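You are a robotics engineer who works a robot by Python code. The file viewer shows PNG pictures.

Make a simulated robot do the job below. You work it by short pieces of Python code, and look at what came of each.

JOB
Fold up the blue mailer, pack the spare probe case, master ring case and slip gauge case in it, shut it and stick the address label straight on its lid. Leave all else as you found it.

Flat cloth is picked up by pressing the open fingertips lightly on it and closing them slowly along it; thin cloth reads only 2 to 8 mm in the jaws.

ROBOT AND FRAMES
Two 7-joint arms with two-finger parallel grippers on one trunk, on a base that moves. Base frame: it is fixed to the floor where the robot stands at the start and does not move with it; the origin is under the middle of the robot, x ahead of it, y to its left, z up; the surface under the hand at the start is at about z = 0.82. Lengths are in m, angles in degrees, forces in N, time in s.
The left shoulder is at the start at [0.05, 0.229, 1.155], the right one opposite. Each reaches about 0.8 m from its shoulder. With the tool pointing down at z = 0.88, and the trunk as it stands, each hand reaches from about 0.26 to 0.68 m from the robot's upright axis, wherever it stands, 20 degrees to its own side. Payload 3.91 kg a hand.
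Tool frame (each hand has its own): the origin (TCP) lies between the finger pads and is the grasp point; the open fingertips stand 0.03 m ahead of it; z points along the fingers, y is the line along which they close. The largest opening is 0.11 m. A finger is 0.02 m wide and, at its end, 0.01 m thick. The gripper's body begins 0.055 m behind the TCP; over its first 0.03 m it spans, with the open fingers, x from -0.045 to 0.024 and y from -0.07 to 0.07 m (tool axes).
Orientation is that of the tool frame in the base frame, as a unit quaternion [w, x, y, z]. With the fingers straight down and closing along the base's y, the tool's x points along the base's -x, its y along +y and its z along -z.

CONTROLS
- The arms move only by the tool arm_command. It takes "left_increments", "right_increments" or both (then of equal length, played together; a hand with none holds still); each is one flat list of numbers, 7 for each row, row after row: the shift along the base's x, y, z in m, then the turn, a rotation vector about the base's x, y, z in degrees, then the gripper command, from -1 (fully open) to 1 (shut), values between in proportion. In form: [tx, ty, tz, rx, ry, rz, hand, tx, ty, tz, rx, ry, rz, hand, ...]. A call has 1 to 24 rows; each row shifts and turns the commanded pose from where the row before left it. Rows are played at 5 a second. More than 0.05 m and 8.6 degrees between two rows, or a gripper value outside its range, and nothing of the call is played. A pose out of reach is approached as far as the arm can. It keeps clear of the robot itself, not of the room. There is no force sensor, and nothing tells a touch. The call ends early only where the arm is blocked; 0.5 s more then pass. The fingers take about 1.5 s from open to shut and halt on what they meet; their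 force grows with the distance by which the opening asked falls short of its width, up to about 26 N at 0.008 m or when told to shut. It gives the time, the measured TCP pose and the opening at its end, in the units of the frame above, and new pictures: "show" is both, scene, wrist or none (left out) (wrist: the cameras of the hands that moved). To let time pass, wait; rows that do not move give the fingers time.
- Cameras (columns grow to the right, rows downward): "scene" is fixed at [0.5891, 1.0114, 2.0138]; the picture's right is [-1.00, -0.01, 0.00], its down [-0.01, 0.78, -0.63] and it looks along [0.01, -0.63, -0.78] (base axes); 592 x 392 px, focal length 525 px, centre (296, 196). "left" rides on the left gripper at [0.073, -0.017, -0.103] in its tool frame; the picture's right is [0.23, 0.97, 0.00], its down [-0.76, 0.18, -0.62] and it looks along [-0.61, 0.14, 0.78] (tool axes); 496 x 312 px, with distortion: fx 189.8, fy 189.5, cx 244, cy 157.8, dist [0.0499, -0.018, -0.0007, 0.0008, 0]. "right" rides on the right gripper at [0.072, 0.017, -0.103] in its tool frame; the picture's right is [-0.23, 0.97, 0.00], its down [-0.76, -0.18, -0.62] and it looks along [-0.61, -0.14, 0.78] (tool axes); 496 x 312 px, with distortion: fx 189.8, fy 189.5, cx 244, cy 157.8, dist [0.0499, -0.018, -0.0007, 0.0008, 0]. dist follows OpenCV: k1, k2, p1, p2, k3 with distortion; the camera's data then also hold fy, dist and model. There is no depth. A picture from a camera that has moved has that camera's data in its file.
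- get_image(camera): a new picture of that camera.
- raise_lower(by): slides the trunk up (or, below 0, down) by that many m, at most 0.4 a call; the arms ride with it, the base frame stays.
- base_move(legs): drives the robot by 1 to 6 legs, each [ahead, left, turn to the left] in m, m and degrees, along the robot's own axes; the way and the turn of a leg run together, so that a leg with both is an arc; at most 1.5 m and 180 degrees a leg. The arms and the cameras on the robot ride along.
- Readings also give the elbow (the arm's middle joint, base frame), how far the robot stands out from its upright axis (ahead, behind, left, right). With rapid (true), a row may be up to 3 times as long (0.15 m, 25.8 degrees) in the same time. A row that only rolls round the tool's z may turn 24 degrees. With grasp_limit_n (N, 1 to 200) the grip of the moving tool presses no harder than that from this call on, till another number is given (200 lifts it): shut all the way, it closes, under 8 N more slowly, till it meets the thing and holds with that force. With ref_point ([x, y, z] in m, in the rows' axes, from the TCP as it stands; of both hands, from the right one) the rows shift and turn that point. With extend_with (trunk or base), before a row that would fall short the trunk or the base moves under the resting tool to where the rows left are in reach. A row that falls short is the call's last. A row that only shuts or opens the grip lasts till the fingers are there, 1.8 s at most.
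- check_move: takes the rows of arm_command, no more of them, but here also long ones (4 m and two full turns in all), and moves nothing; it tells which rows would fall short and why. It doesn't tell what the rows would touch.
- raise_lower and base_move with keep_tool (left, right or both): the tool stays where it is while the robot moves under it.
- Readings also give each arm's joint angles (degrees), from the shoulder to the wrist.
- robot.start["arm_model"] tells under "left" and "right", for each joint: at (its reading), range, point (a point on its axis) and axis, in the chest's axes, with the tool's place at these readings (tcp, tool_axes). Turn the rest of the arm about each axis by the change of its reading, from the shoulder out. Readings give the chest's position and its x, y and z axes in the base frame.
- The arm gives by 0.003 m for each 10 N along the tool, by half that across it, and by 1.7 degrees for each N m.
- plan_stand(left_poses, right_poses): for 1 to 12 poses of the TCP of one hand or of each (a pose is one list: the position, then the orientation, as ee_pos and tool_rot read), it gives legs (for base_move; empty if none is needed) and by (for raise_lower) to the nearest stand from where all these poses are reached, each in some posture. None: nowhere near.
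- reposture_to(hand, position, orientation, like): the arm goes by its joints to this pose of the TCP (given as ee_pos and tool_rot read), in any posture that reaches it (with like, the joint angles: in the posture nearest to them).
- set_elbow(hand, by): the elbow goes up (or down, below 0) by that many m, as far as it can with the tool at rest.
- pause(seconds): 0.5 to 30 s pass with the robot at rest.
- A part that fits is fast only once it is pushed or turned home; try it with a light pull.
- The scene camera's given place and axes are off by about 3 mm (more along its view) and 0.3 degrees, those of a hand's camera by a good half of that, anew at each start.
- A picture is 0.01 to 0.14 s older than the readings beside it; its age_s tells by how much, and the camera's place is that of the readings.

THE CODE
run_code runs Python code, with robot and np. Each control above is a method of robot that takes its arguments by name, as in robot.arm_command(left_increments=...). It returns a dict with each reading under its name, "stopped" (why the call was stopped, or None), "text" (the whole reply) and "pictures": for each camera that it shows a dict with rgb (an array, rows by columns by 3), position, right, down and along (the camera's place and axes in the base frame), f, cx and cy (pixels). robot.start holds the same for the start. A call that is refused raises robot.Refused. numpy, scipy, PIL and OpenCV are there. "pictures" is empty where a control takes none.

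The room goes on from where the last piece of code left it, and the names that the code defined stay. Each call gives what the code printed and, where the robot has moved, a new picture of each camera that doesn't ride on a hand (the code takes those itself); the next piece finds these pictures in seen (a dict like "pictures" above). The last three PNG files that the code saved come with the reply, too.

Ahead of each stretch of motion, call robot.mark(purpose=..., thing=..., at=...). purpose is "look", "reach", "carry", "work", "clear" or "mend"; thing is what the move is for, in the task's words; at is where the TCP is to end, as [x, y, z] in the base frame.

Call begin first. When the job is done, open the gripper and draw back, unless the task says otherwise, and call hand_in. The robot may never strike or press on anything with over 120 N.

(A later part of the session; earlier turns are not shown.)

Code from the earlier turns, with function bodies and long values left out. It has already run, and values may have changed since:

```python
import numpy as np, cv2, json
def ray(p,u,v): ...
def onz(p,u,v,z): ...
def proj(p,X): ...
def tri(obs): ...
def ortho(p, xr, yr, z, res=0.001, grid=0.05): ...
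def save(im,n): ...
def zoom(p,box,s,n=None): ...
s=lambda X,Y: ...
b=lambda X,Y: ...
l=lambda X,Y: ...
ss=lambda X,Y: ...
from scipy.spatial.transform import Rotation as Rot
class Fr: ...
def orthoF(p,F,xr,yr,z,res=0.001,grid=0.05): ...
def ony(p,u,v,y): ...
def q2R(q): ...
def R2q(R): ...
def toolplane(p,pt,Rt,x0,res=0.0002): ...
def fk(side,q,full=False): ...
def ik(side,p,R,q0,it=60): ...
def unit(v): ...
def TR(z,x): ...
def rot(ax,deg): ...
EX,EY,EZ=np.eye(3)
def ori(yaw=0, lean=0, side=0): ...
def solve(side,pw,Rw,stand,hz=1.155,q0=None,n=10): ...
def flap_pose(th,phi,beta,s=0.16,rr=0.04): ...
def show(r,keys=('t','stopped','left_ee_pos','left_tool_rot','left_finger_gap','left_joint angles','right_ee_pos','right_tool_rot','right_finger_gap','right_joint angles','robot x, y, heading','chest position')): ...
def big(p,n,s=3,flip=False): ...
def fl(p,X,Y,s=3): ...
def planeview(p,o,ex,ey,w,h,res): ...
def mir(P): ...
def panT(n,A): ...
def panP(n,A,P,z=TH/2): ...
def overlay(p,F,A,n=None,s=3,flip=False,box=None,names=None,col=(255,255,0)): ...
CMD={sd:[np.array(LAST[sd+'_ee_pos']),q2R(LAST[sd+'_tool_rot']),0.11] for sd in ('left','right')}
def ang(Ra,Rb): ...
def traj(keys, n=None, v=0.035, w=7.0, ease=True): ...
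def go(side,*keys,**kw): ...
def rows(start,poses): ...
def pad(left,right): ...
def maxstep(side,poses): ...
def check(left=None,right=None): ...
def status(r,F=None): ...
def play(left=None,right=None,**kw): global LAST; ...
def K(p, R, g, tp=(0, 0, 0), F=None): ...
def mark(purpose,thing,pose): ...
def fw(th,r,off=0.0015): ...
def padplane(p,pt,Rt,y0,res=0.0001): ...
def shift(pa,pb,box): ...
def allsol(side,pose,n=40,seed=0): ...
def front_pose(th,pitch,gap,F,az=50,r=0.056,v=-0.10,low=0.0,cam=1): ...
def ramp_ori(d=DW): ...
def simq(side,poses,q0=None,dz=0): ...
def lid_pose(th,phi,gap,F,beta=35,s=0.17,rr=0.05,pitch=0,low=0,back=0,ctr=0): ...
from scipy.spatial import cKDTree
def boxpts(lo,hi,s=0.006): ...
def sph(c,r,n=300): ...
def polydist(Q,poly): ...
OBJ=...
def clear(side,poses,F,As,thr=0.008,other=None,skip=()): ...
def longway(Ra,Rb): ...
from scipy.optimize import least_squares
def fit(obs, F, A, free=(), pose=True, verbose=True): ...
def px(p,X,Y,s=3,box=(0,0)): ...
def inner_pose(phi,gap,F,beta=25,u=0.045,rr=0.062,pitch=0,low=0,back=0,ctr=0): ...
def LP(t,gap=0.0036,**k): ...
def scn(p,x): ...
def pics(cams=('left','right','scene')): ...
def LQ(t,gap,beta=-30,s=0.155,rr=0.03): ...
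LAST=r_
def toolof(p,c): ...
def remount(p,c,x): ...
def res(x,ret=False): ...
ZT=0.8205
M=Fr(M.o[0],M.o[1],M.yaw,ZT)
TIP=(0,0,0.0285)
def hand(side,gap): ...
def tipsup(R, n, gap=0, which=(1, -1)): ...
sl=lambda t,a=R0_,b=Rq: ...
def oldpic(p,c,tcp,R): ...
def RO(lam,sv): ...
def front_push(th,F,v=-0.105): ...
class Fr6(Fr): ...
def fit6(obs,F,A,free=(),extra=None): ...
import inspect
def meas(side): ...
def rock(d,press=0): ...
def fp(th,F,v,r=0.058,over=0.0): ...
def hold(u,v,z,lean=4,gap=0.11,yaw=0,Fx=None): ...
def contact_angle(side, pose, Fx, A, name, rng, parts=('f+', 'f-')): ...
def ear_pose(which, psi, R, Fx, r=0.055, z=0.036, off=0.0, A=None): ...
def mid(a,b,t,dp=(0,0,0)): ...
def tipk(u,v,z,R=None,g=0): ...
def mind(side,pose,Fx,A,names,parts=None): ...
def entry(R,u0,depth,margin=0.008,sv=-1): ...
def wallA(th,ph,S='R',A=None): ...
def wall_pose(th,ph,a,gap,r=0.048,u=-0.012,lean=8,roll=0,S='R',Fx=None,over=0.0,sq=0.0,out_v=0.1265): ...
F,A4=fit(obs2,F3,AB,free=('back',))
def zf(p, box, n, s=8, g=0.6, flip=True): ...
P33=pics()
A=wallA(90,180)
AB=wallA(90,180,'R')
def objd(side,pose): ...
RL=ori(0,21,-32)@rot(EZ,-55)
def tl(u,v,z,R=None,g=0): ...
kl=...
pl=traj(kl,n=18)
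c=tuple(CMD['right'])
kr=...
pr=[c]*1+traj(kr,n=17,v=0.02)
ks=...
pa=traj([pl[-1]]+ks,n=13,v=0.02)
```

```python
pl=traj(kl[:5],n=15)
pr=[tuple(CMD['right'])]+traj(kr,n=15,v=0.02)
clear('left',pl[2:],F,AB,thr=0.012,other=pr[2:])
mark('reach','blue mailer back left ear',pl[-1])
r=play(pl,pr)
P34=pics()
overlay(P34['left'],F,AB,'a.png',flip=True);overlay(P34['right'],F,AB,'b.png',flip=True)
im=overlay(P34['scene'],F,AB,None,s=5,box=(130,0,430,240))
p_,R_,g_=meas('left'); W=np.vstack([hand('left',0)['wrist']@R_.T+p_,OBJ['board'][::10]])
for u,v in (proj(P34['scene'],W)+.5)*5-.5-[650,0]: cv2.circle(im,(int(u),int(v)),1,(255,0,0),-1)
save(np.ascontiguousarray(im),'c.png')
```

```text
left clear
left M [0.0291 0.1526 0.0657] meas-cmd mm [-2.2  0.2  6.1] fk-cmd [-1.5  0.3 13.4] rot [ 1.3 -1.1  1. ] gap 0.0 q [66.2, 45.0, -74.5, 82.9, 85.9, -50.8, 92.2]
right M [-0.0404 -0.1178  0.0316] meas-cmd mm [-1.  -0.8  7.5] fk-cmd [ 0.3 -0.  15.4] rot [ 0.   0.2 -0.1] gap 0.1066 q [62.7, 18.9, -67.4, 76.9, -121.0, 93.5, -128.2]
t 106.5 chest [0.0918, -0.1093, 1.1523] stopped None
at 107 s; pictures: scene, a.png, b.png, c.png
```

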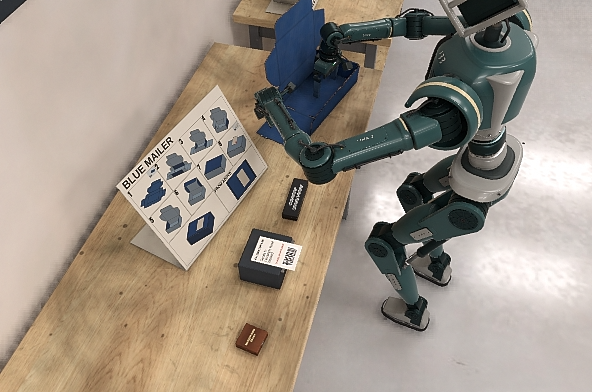

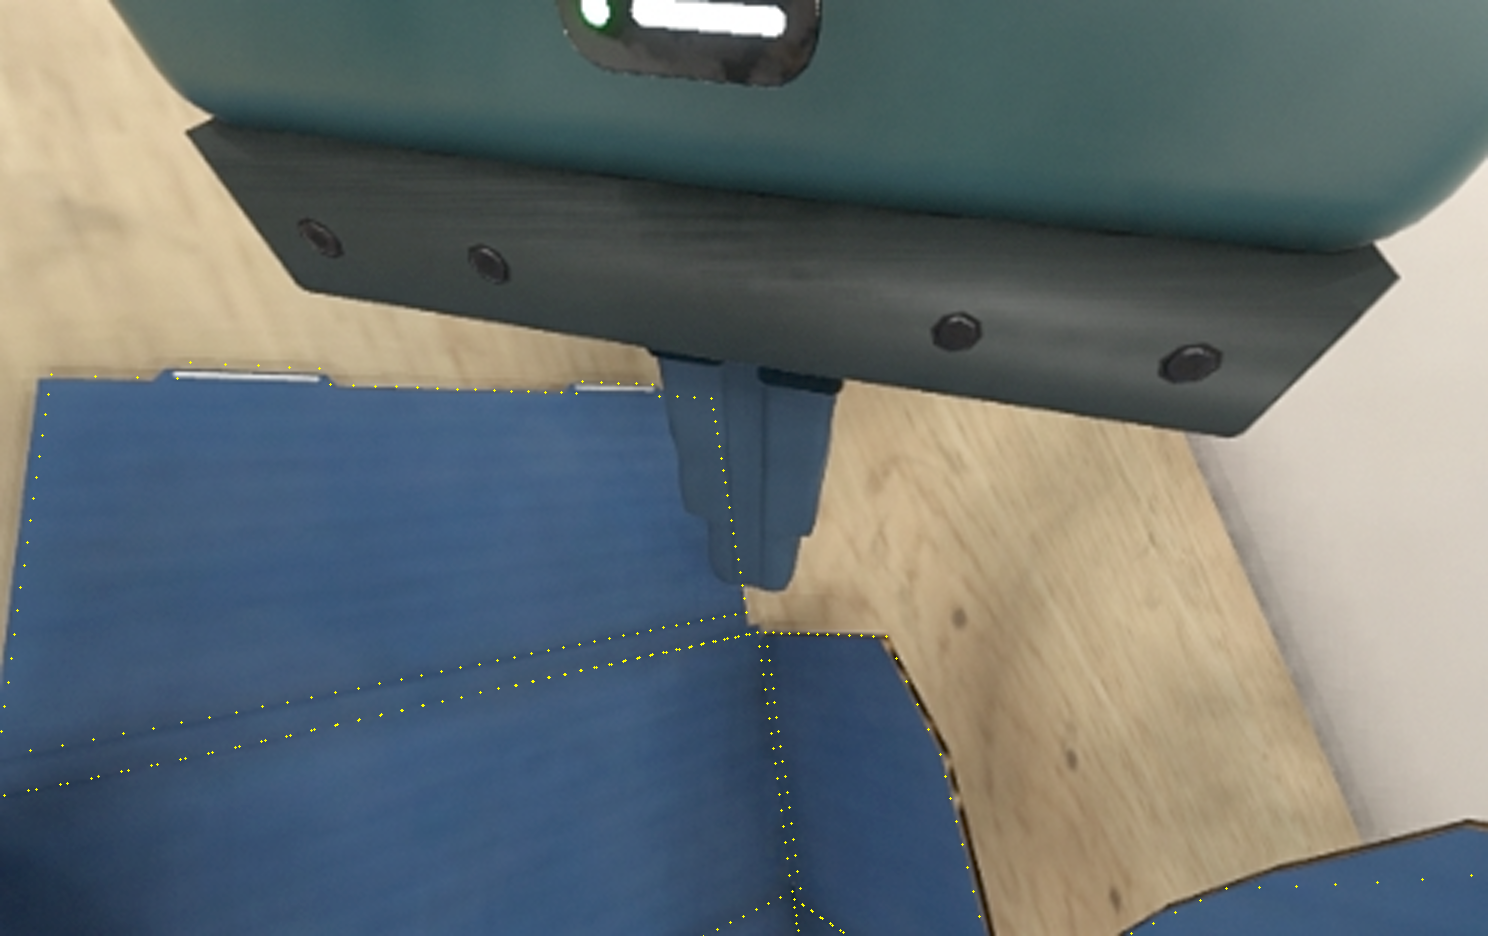

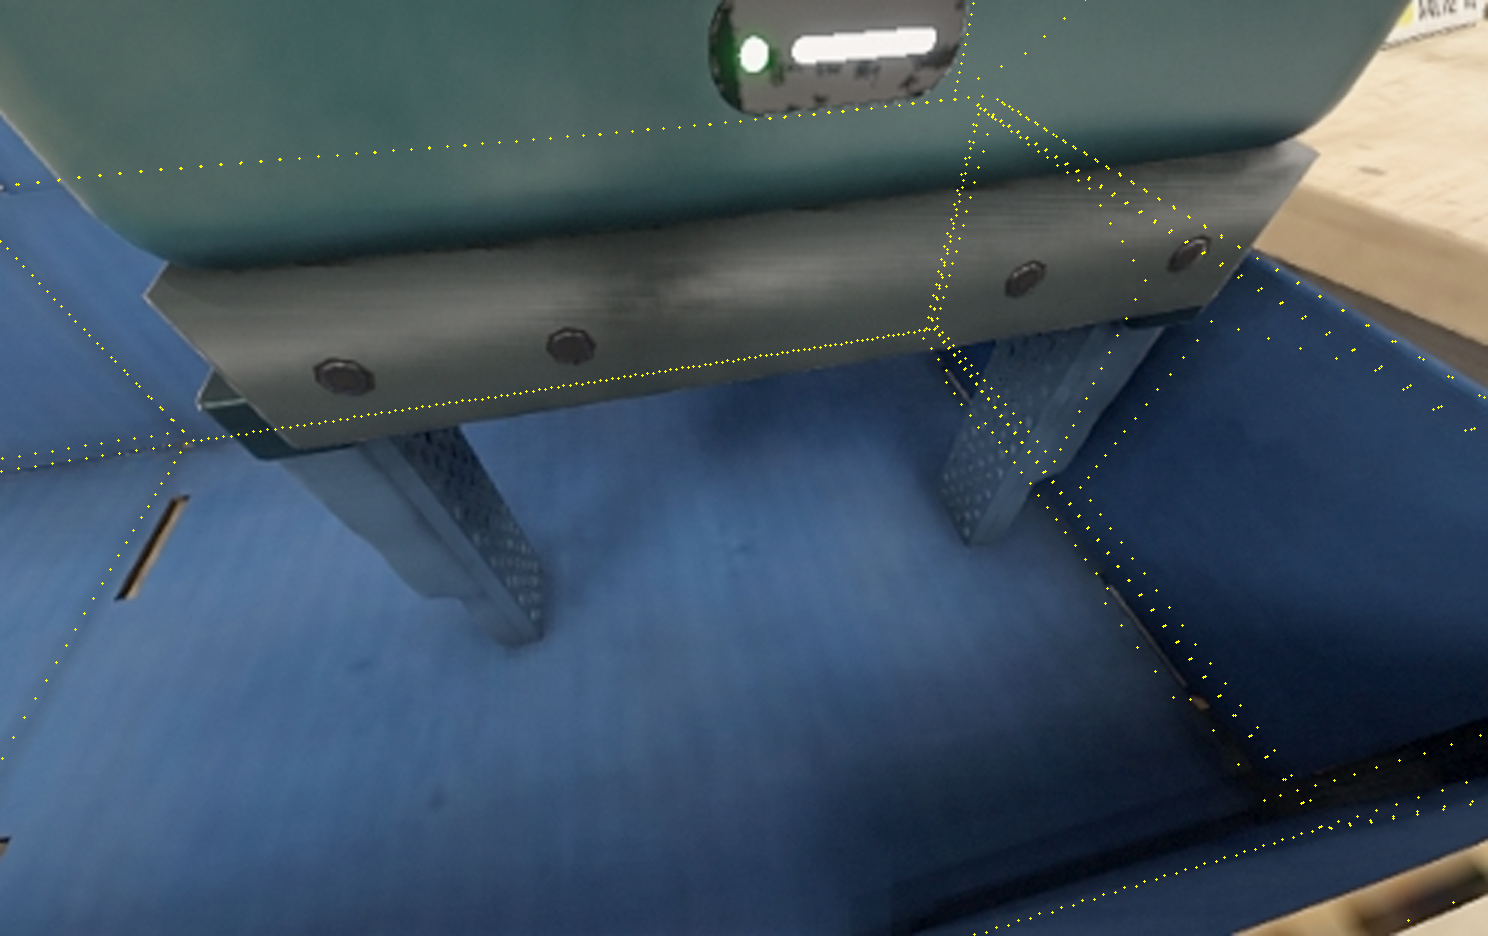

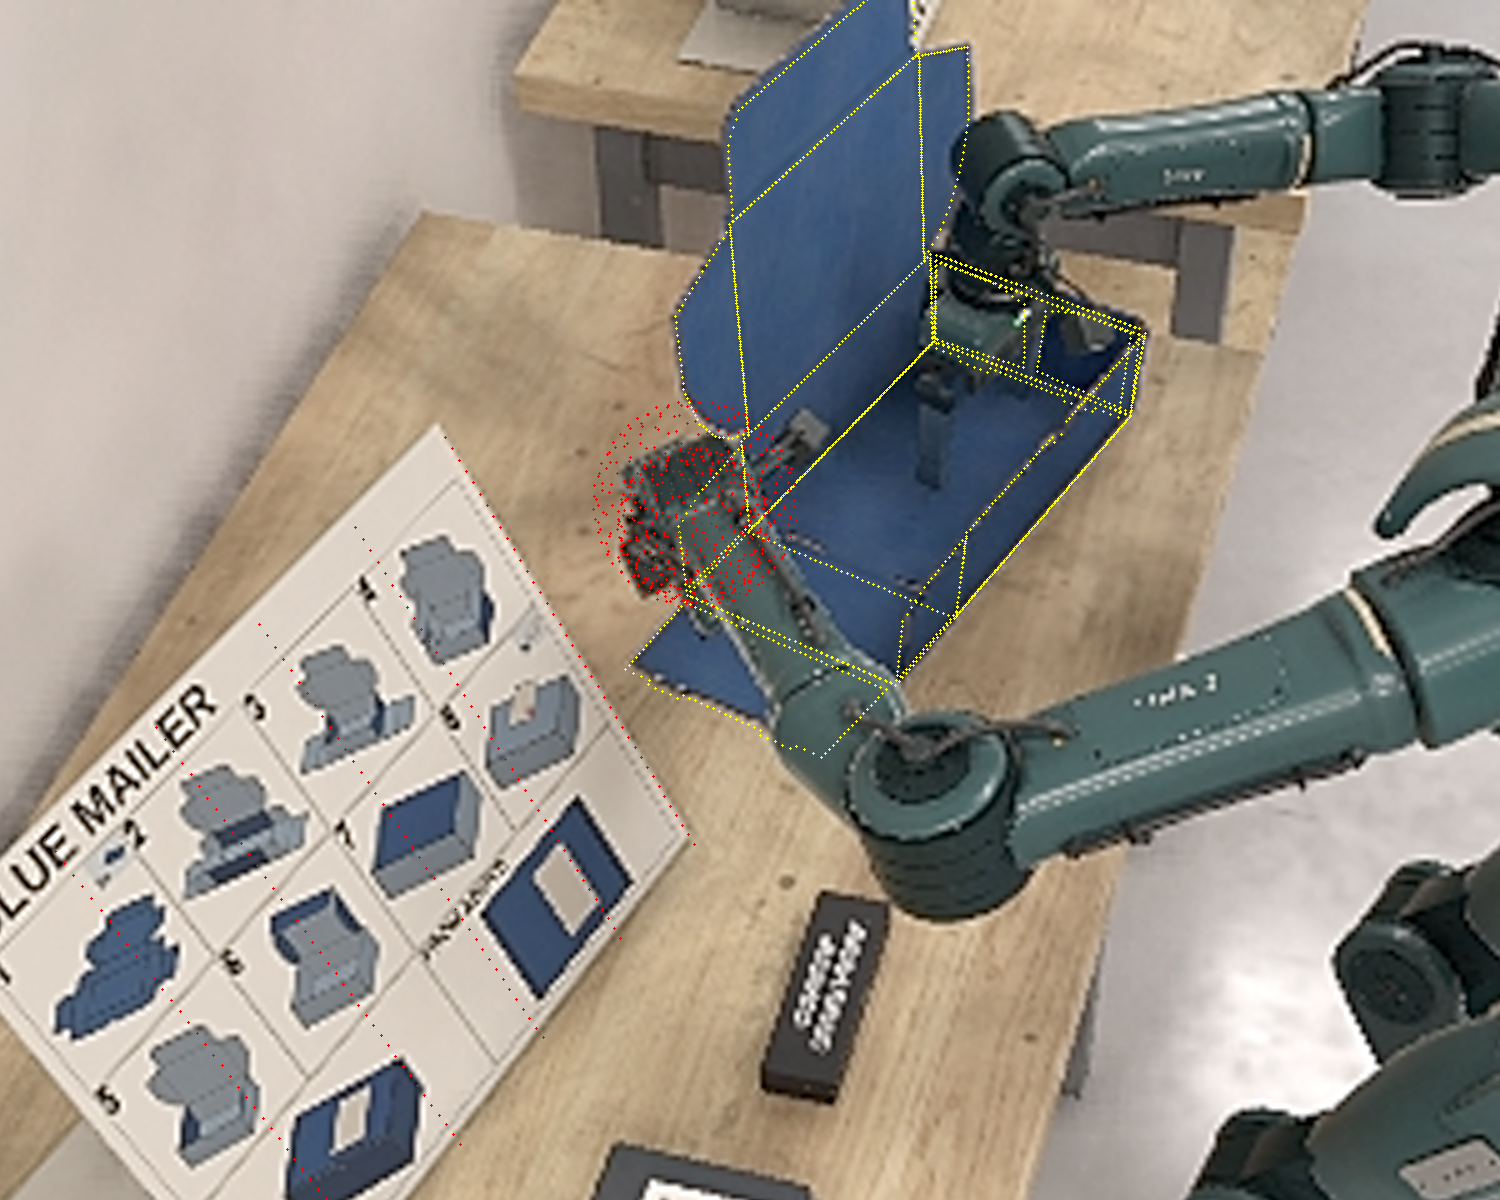

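```python
r=robot.get_image(camera='left'); print(r['text'][:1500])
print(M.l(CMD['left'][0]))
clear('left',[meas('left')],F,AB,thr=0.04)
```

```text
taken
[0.03127341 0.15234467 0.05956405]
   left ('f+', 'eBL') rows 0 - 0 min (0, 32)
   left ('f+', 'tL') rows 0 - 0 min (0, 39)
   left ('f+', 'iL') rows 0 - 0 min (0, 32)
   left ('f+', 'table') rows 0 - 0 min (0, 35)
   left ('f-', 'eBL') rows 0 - 0 min (0, 24)
   left ('f-', 'iL') rows 0 - 0 min (0, 38)
at 107 s; pictures: none, as the robot has not moved
```

```python
def toolfrom(p,side):
    loc=np.array([0.073,-0.017,-0.103]) if side=='left' else np.array([0.072,0.017,-0.103])
    s=1 if side=='left' else -1
    A_=np.array([[0.23*s,0.97,0],[-0.76,0.18*s,-0.62],[-0.61,0.14*s,0.78]])
    R=Rot.align_vectors(np.array([p['right'],p['down'],p['along']]),A_)[0].as_matrix()
    return np.array(p['position'])-R@loc,R
for s_ in('left','right'):
    q=robot.get_image(camera=s_)['pictures'][s_]; t_,R_=toolfrom(q,s_); print(s_,M.l(t_).round(4),M.l(CMD[s_][0]).round(4),M.l(meas(s_)[0]).round(4),ang(R_,CMD[s_][1]))
print(LAST['text'])
```

```text
left [0.0289 0.1545 0.066 ] [0.0313 0.1523 0.0596] [0.0291 0.1526 0.0657] 1.859781044889422
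right [-0.0395 -0.1163  0.0339] [-0.0394 -0.117   0.0241] [-0.0404 -0.1178  0.0316] 0.39758346617884505
t: 106.5
left_ee_pos: [0.6904, -0.2557, 0.8862]
left_tool_rot: [-0.042, -0.243, 0.916, -0.316]
left_finger_gap: 0.0
left_joint angles: [66.2, 45.0, -74.5, 82.9, 85.9, -50.8, 92.2]
left_elbow: [0.5403, 0.1253, 1.0641]
right_ee_pos: [0.501, -0.4608, 0.8521]
right_tool_rot: [0.032, 0.274, 0.961, -0.009]
right_finger_gap: 0.1066
right_joint angles: [62.7, 18.9, -67.4, 76.9, -121.0, 93.5, -128.2]
right_elbow: [0.2045, -0.5431, 1.0187]
left joints allow a turn about the tool's z of: [260.0, -80.0]
right joints allow a turn about the tool's z of: [320.0, -50.0]
trunk travel left (down, up): [-0.371, 0.132]
robot x, y, heading: [0.0924, -0.1125, -30.8]
stands out: [0.622, 0.295, 0.503, 0.384]
chest position: [0.0918, -0.1093, 1.1523]
chest axes: [[0.8576, -0.5143, 0.0017], [0.5143, 0.8576, -0.0001], [-0.0014, 0.0009, 1.0]]
at 107 s; pictures: none, as the robot has not moved
```

```python
CMD['left'][0],CMD['left'][1]=meas('left')[:2]
ks=[ear_pose('eBL',a,RL,F,r=rr,z=0.03,off=-0.001) for a,rr in ((3,0.062),(24,0.059),(45,0.056),(68,0.056),(90,0.056),(112,0.056),(136,0.056))]
Rs_=ori(0,23,-30)@rot(EZ,-58)
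pa=go('left',tl(0.104,0.222,0.032,Rs_),tl(0.122,0.2,0.03,Rs_),*ks,n=16,v=0.02)
RL2=ori(0,20,-38)@rot(EZ,-30)
pb=traj([pa[-1],ear_pose('eBL',105,RL,F,r=0.056,z=0.033),tl(0.015,0.16,0.04,ori(0,21,-34)@rot(EZ,-48)),tl(-0.03,0.215,0.04,ori(0,20,-37)@rot(EZ,-36))],n=7,v=0.03)
pl=pa+[pa[-1]]+pb
check(pl,None)
clear('left',pl[:5],F,AB,thr=0.012,other=[meas('right')]);clear('left',pl,F,AB,thr=0.012,other=[meas('right')],skip=('eBL',))
mark('work','blue mailer back left ear',pa[-1])
r=play(pl,None)
P35=pics(); AB['eBL']=90
overlay(P35['left'],F,AB,'a.png',flip=True);overlay(P35['right'],F,AB,'b.png',flip=True);overlay(P35['scene'],F,AB,'c.png',s=6,box=(180,0,430,200))
```

```text
24 rows {'left': (np.float64(0.0288), np.float64(4.49))}
every row is in reach
   left ('f+', 'eBL') rows 4 - 4 min (4, 11)
   left ('body', 'fL') rows 7 - 7 min (7, 11)
left M [-0.0615  0.1515  0.0622] meas-cmd mm [-1.   0.6  0.8] fk-cmd [0.5 0.6 6.6] rot [-0.1 -0.1 -0.2] gap 0.0 q [60.4, 57.8, -75.5, 103.1, 87.3, -43.6, 79.0]
right M [-0.0406 -0.1177  0.0317] meas-cmd mm [-1.2 -0.7  7.6] fk-cmd [ 0.1 -1.  14.3] rot [ 0.1 -0.1  0. ] gap 0.1066 q [62.5, 19.2, -67.5, 77.4, -121.4, 93.2, -127.9]
t 111.8 chest [0.0898, -0.1094, 1.1531] stopped None
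at 112 s; pictures: scene, a.png, b.png, c.png
```

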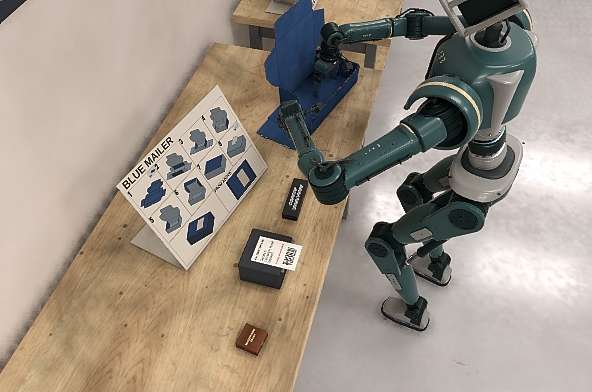

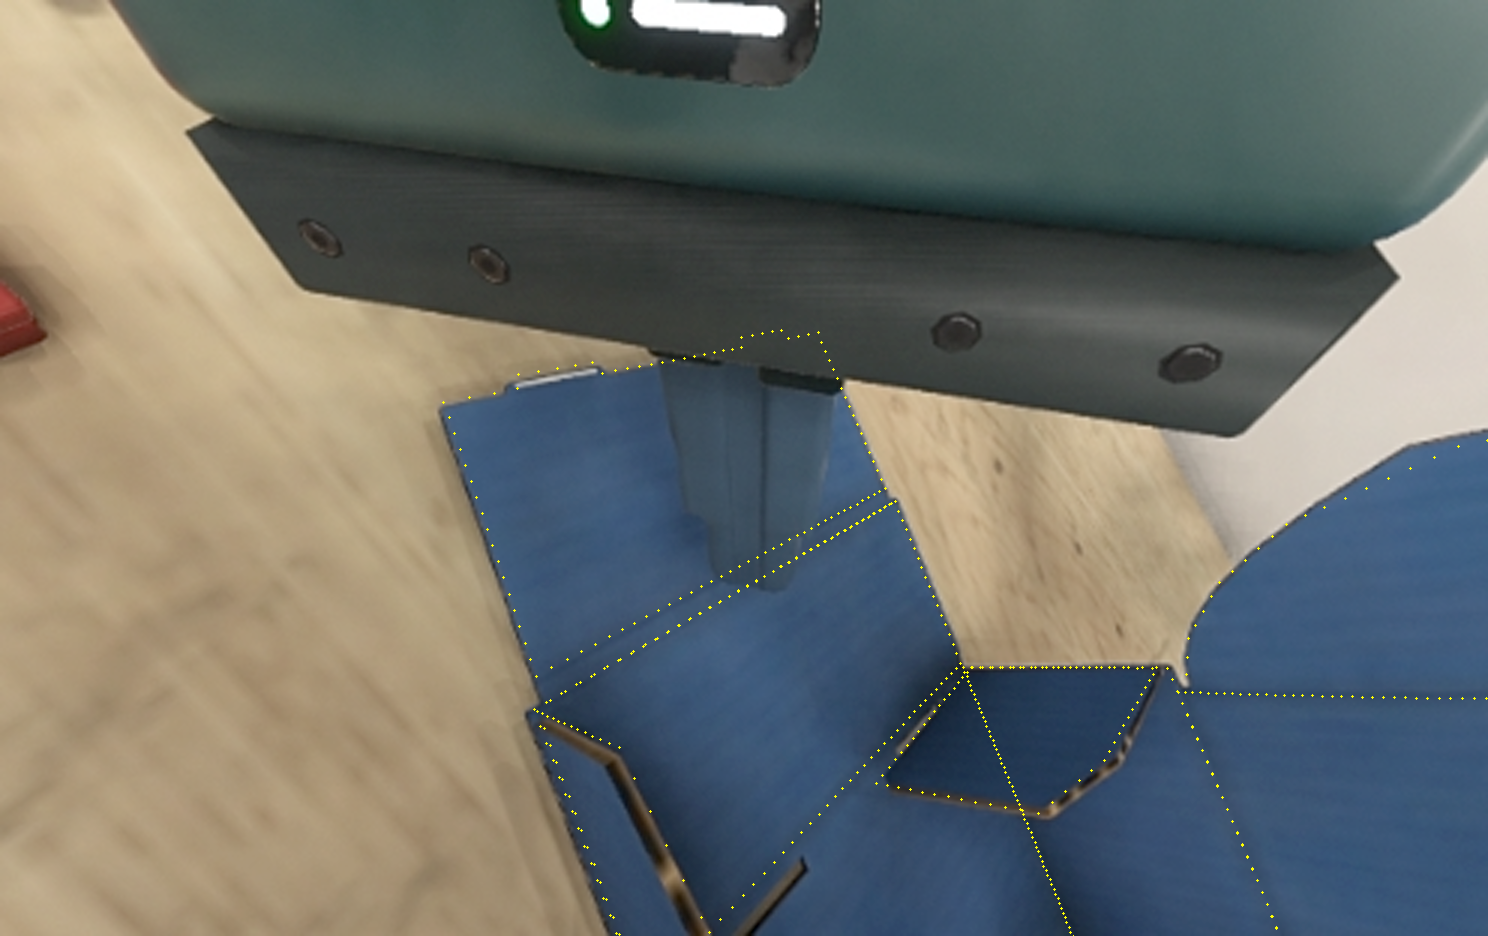

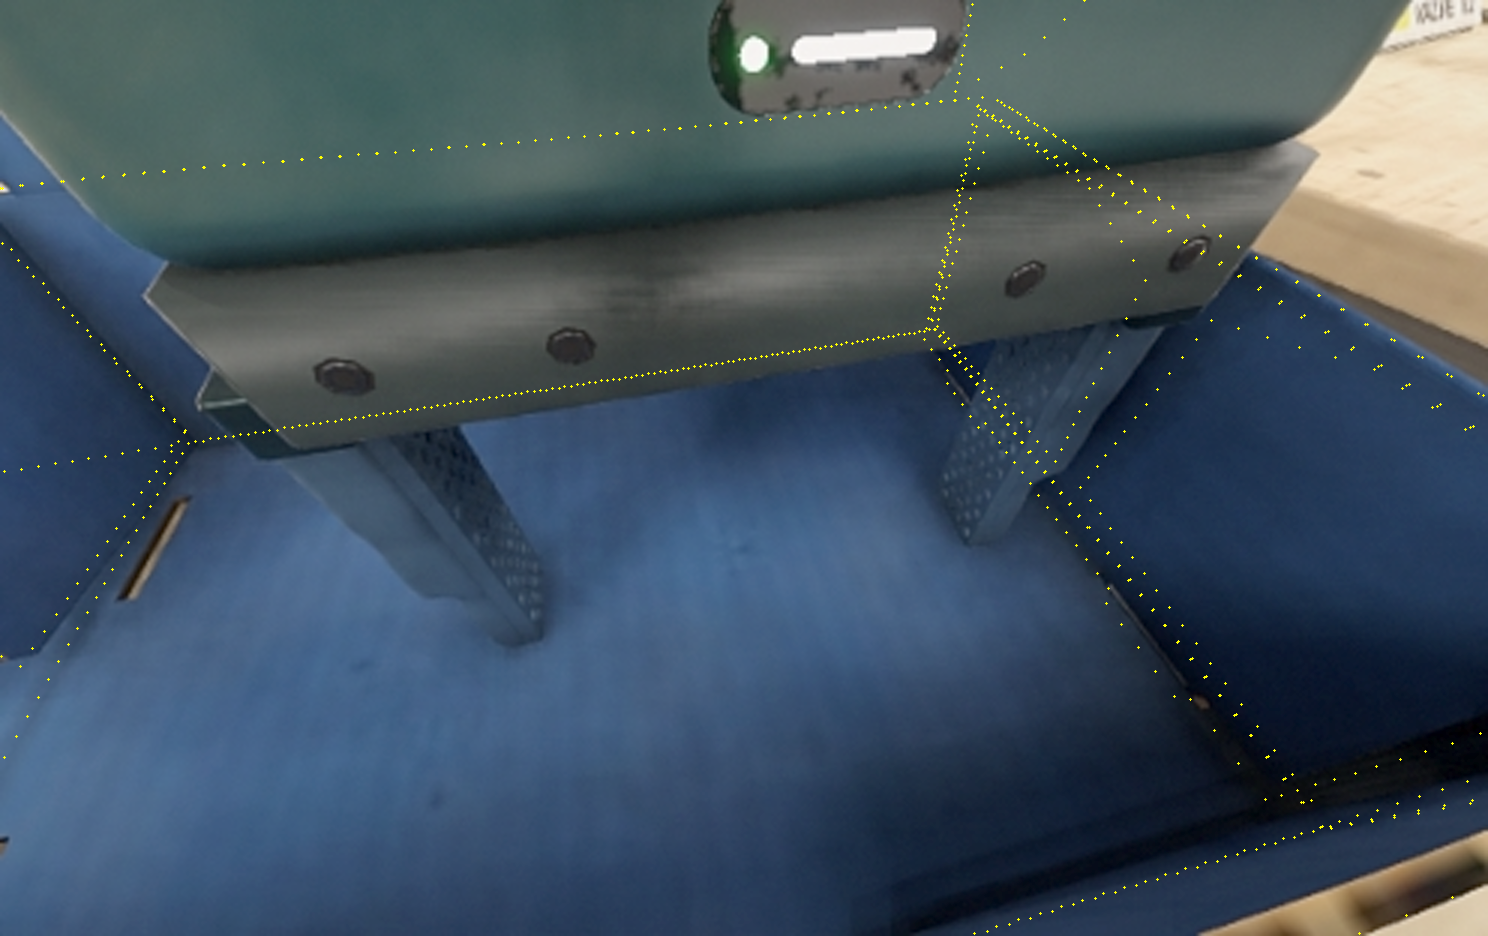

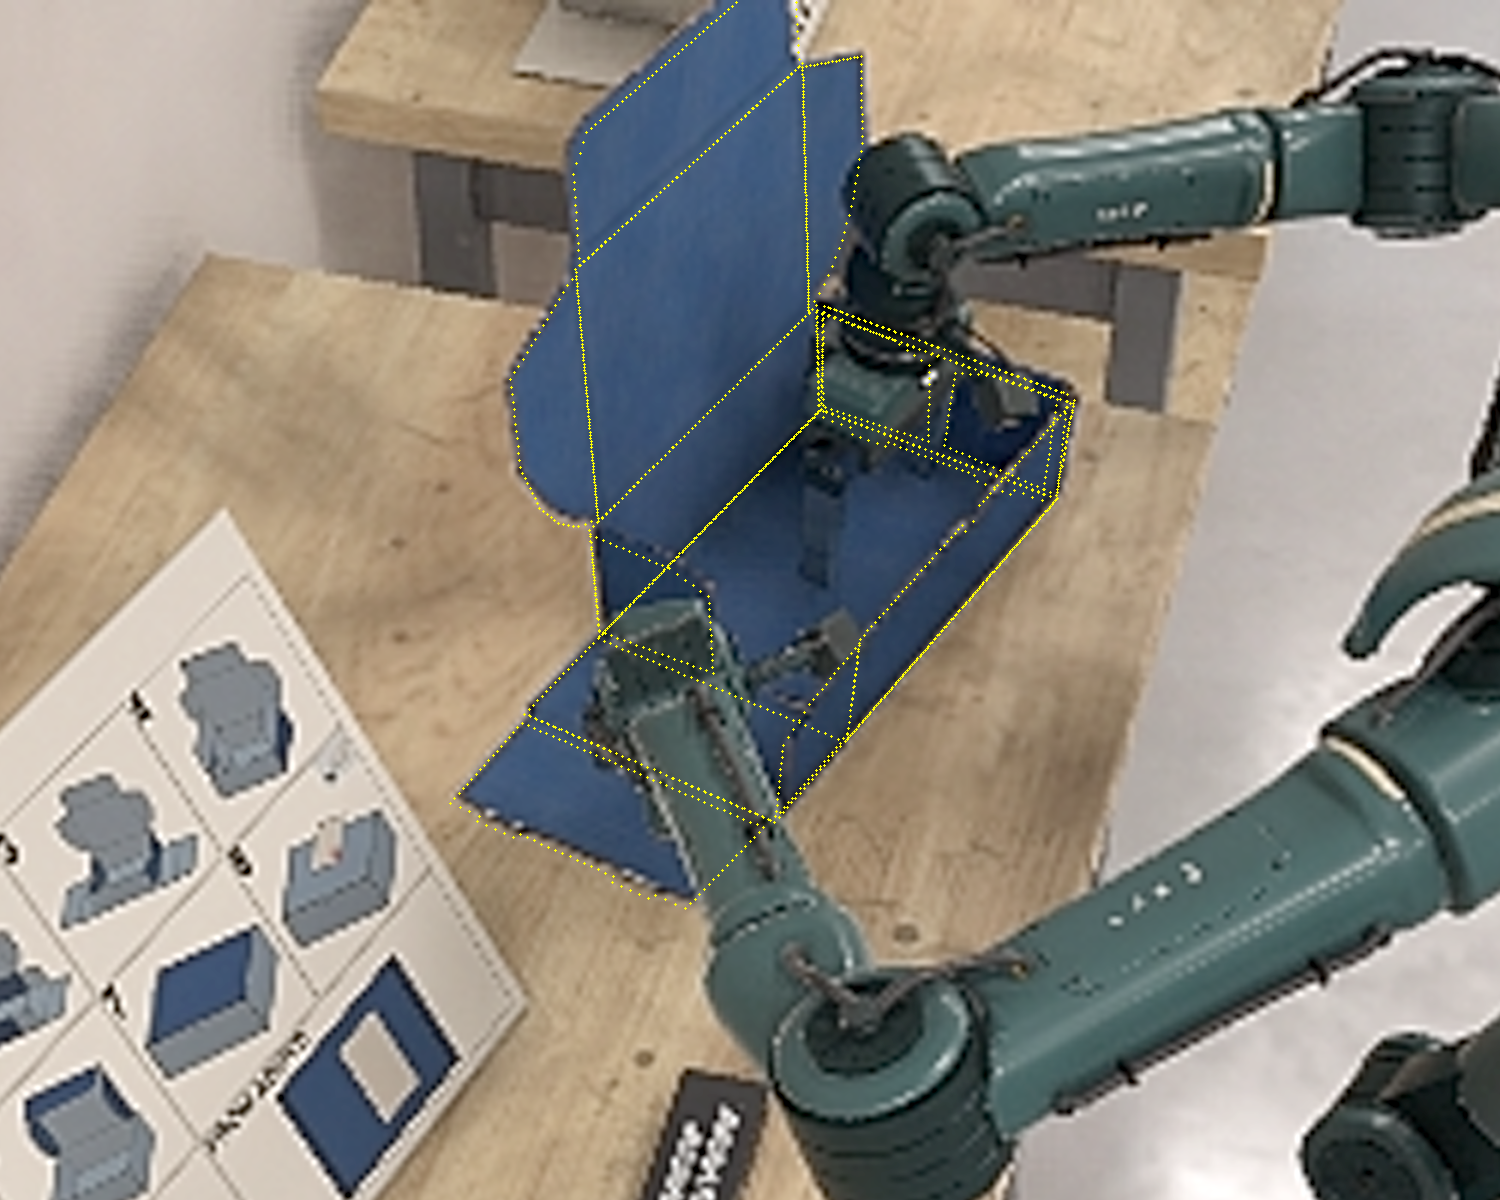

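```python
S_=P33['scene']
save(zoom(S_,(270,150,345,230),14),'a.png'); save(zoom(S_,(225,220,315,300),12),'b.png'); save(zoom(S_,(225,310,280,365),18),'c.png')
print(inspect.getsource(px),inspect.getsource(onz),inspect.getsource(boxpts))
```

```text
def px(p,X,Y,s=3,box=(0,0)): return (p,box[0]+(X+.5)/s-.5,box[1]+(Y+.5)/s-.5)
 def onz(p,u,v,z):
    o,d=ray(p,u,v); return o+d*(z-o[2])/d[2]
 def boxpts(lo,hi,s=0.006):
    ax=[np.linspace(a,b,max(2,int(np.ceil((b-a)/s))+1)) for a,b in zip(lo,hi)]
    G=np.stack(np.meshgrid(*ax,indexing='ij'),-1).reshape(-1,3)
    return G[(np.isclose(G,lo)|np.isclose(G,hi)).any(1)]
at 112 s; pictures: a.png, b.png, c.png
```

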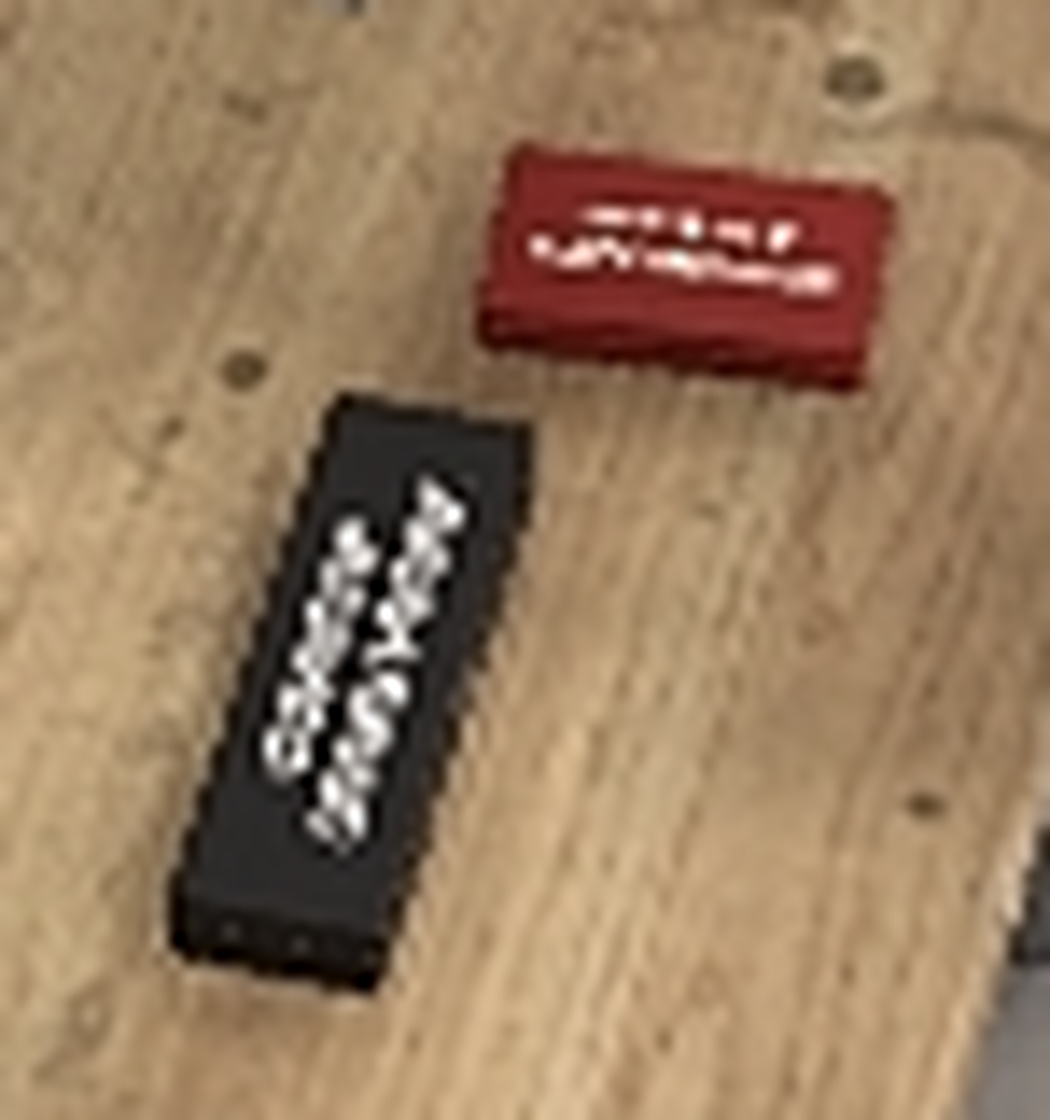

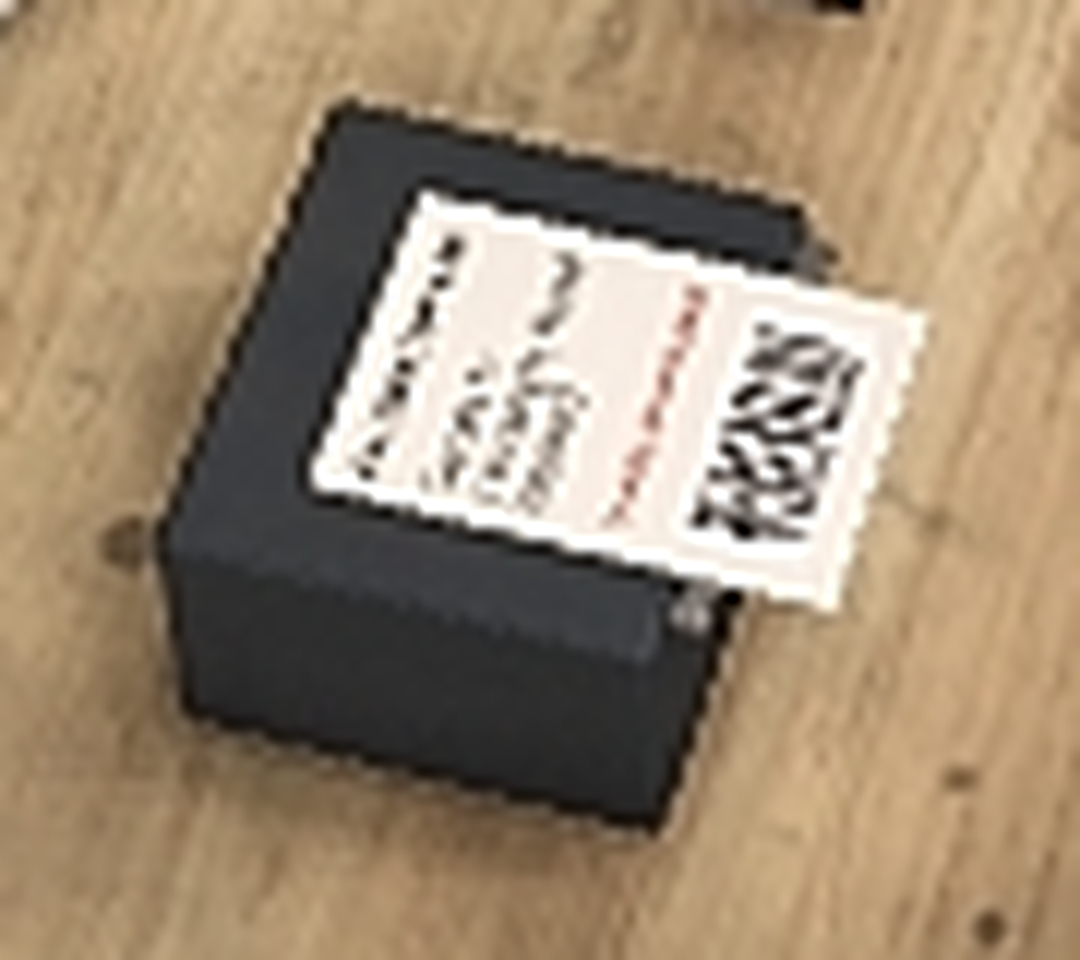

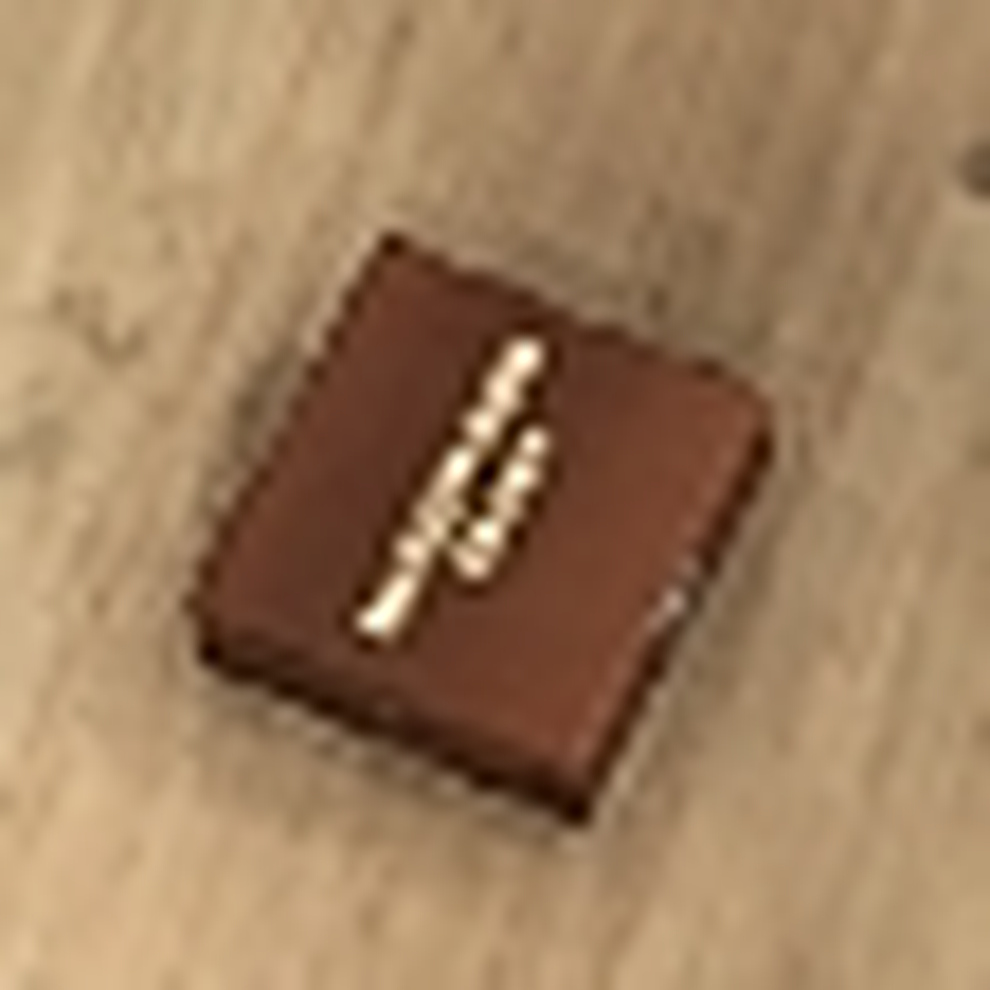

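```python
def fitbox(obs,x0,verbose=True):
    # x: cx,cy,yaw,lx,ly,h ; obs: (pic,u,v,(sx,sy,top))
    def res(x):
        Fx=Fr(x[0],x[1],x[2],ZT); out=[]
        for o in obs:
            X=Fx.w(np.array([o[3][0]*x[3]/2,o[3][1]*x[4]/2,o[3][2]*x[5]])); c,d=ray(*o[:3]); e=X-c; e=e-d*(e@d); out+=list(e*1000*(1 if 'dist' in o[0] else 0.5))
        return np.array(out)
    s=least_squares(res,x0,x_scale=[.01,.01,5,.01,.01,.01])
    if verbose: print(s.x.round(4),'M',M.l([s.x[0],s.x[1],ZT]).round(4),'res',np.linalg.norm(s.fun.reshape(-1,3),axis=1).round(1))
    return s.x
a_=lambda X,Y:px(S_,X,Y,14,(270,150)); b_=lambda X,Y:px(S_,X,Y,12,(225,220)); c_=lambda X,Y:px(S_,X,Y,18,(225,310))
OB={}
OB['red']=[a_(512,143)+((1,-1,1),),a_(897,187)+((-1,-1,1),),a_(476,300)+((1,1,1),),a_(868,345)+((-1,1,1),),a_(480,348)+((1,1,0),),a_(864,393)+((-1,1,0),)]
OB['black']=[a_(335,392)+((1,-1,1),),a_(538,422)+((-1,-1,1),),a_(166,880)+((1,1,1),),a_(386,920)+((-1,1,1),),a_(170,953)+((1,1,0),),a_(380,995)+((-1,1,0),)]
OB['brown']=[c_(385,230)+((1,-1,1),),c_(775,400)+((-1,-1,1),),c_(186,598)+((1,1,1),),c_(585,772)+((-1,1,1),),c_(200,662)+((1,1,0),),c_(586,832)+((-1,1,0),)]
OB['disp']=[b_(338,96)+((1,-1,1),),b_(806,208)+((-1,-1,1),),b_(154,535)+((1,1,1),),b_(648,664)+((-1,1,1),),b_(182,712)+((1,1,0),),b_(658,836)+((-1,1,0),)]
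BX={}
for k,x0 in (('red',[.53,-.07,0,.085,.05,.022]),('black',[.6,.05,-10,.04,.14,.03]),('brown',[.695,.485,-20,.06,.06,.02]),('disp',[.68,.26,-15,.11,.12,.07])):
    print(k,end=' '); BX[k]=fitbox(OB[k],x0)
def addobj(k):
    x=BX[k]; OBJ[k]=Fr(x[0],x[1],x[2],ZT).w(boxpts([-x[3]/2,-x[4]/2,0],[x[3]/2,x[4]/2,x[5]],0.005))
for k in BX: addobj(k)
LBpx=[b_(424,190),b_(930,312),b_(832,612),b_(308,482)]
LB=np.array([onz(*q,ZT+BX['disp'][5]+0.001) for q in LBpx]); print(LB.round(4),np.linalg.norm(LB-np.roll(LB,1,0),axis=1))
OBJ['label']=np.array([LB[0]*(1-a)*(1-b)+LB[1]*a*(1-b)+LB[2]*a*b+LB[3]*(1-a)*b for a in np.linspace(0,1,20) for b in np.linspace(0,1,14)])
```

```text
red [ 0.5295 -0.0714 -9.0402  0.0851  0.0474  0.0155] M [-0.2     0.2385  0.    ] res [0.1 0.2 0.3 0.1 0.2 0.2]
black [  0.6007   0.0505 -13.7304   0.0446   0.1362   0.0246] M [-0.195   0.3796  0.    ] res [0.5 0.4 0.2 0.4 0.1 0.3]
brown [ 7.01800e-01  4.83100e-01 -2.38566e+01  5.83000e-02  5.68000e-02
  1.97000e-02] M [-0.3111  0.8085  0.    ] res [0.2 0.1 0.1 0.2 0.1 0.3]
disp [  0.6755   0.2708 -15.8169   0.1084   0.1182   0.0718] M [-0.2336  0.6091  0.    ] res [0.1 0.3 0.3 0.3 0.1 0.2]
[[0.6912 0.2249 0.8933]
 [0.581  0.2565 0.8933]
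 [0.6014 0.3313 0.8933]
 [0.7119 0.2999 0.8933]] [0.07783701 0.11466665 0.07750058 0.11487152]
at 112 s; pictures: none, as the robot has not moved
```

```python
RF=ori(0,17,-43)@rot(EZ,-22)
ks=[ear_pose('eFL',a,RF,F,r=0.056,z=0.031,off=-0.001) for a in (0,22,45,68,90,112,136)]
pa=go('left',tl(-0.07,0.228,0.037,ori(0,19,-39)@rot(EZ,-30)),tl(-0.103,0.222,0.034,ori(0,18,-41)@rot(EZ,-26)),tl(-0.112,0.195,0.033,RF),*ks,n=17,v=0.02)
RU=ori(0,20,-50)@rot(EZ,-25)
pb=traj([pa[-1],ear_pose('eFL',105,RF,F,r=0.056,z=0.034),tl(-0.022,0.16,0.042,RF),tl(-0.028,0.24,0.042,ori(0,19,-46)@rot(EZ,-24))],n=6,v=0.03)
pl=pa+[pa[-1]]+pb
check(pl,None)
clear('left',pl[:6],F,AB,thr=0.012,other=[meas('right')]);clear('left',pl,F,AB,thr=0.012,other=[meas('right')],skip=('eFL',))
print([contact_angle('left',k,F,AB,'eFL',np.arange(160,-30,-2)) for k in pl])
```

```text
24 rows {'left': (np.float64(0.036), np.float64(2.45))}
every row is in reach
   left clear
   left clear
[None, None, None, None, None, None, np.int64(-10), np.int64(2), np.int64(18), np.int64(34), np.int64(50), np.int64(66), np.int64(86), np.int64(104), np.int64(120), np.int64(132), np.int64(136), np.int64(136), np.int64(122), np.int64(90), np.int64(58), None, None, None]
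at 112 s; pictures: scene
```

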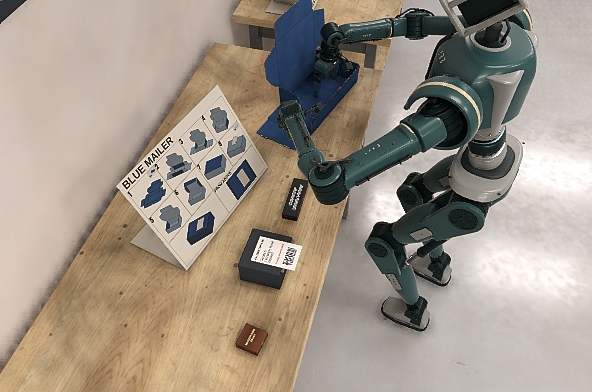

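```python
mark('work','blue mailer front left ear',pa[-1])
r=play(pl,None)
P36=pics(); AB['eFL']=90
overlay(P36['left'],F,AB,'a.png',flip=True);overlay(P36['right'],F,AB,'b.png',flip=True);overlay(P36['scene'],F,AB,'c.png',s=6,box=(180,0,430,200))
```

```text
left M [-0.0567  0.1799  0.0605] meas-cmd mm [-0.4  1.  -0.2] fk-cmd [ 1.2  0.9 10.3] rot [ 0.  -0.4 -0.2] gap 0.0 q [55.8, 61.3, -71.4, 97.8, 107.5, -41.0, 47.9]
right M [-0.0406 -0.1177  0.0317] meas-cmd mm [-1.2 -0.7  7.6] fk-cmd [ 0.2 -0.2 18.5] rot [ 0.1 -0.1  0. ] gap 0.1066 q [62.8, 19.2, -67.3, 77.7, -121.2, 93.6, -127.8]
t 117.0 chest [0.0902, -0.1098, 1.1496] stopped None
at 117 s; pictures: scene, a.png, b.png, c.png
```

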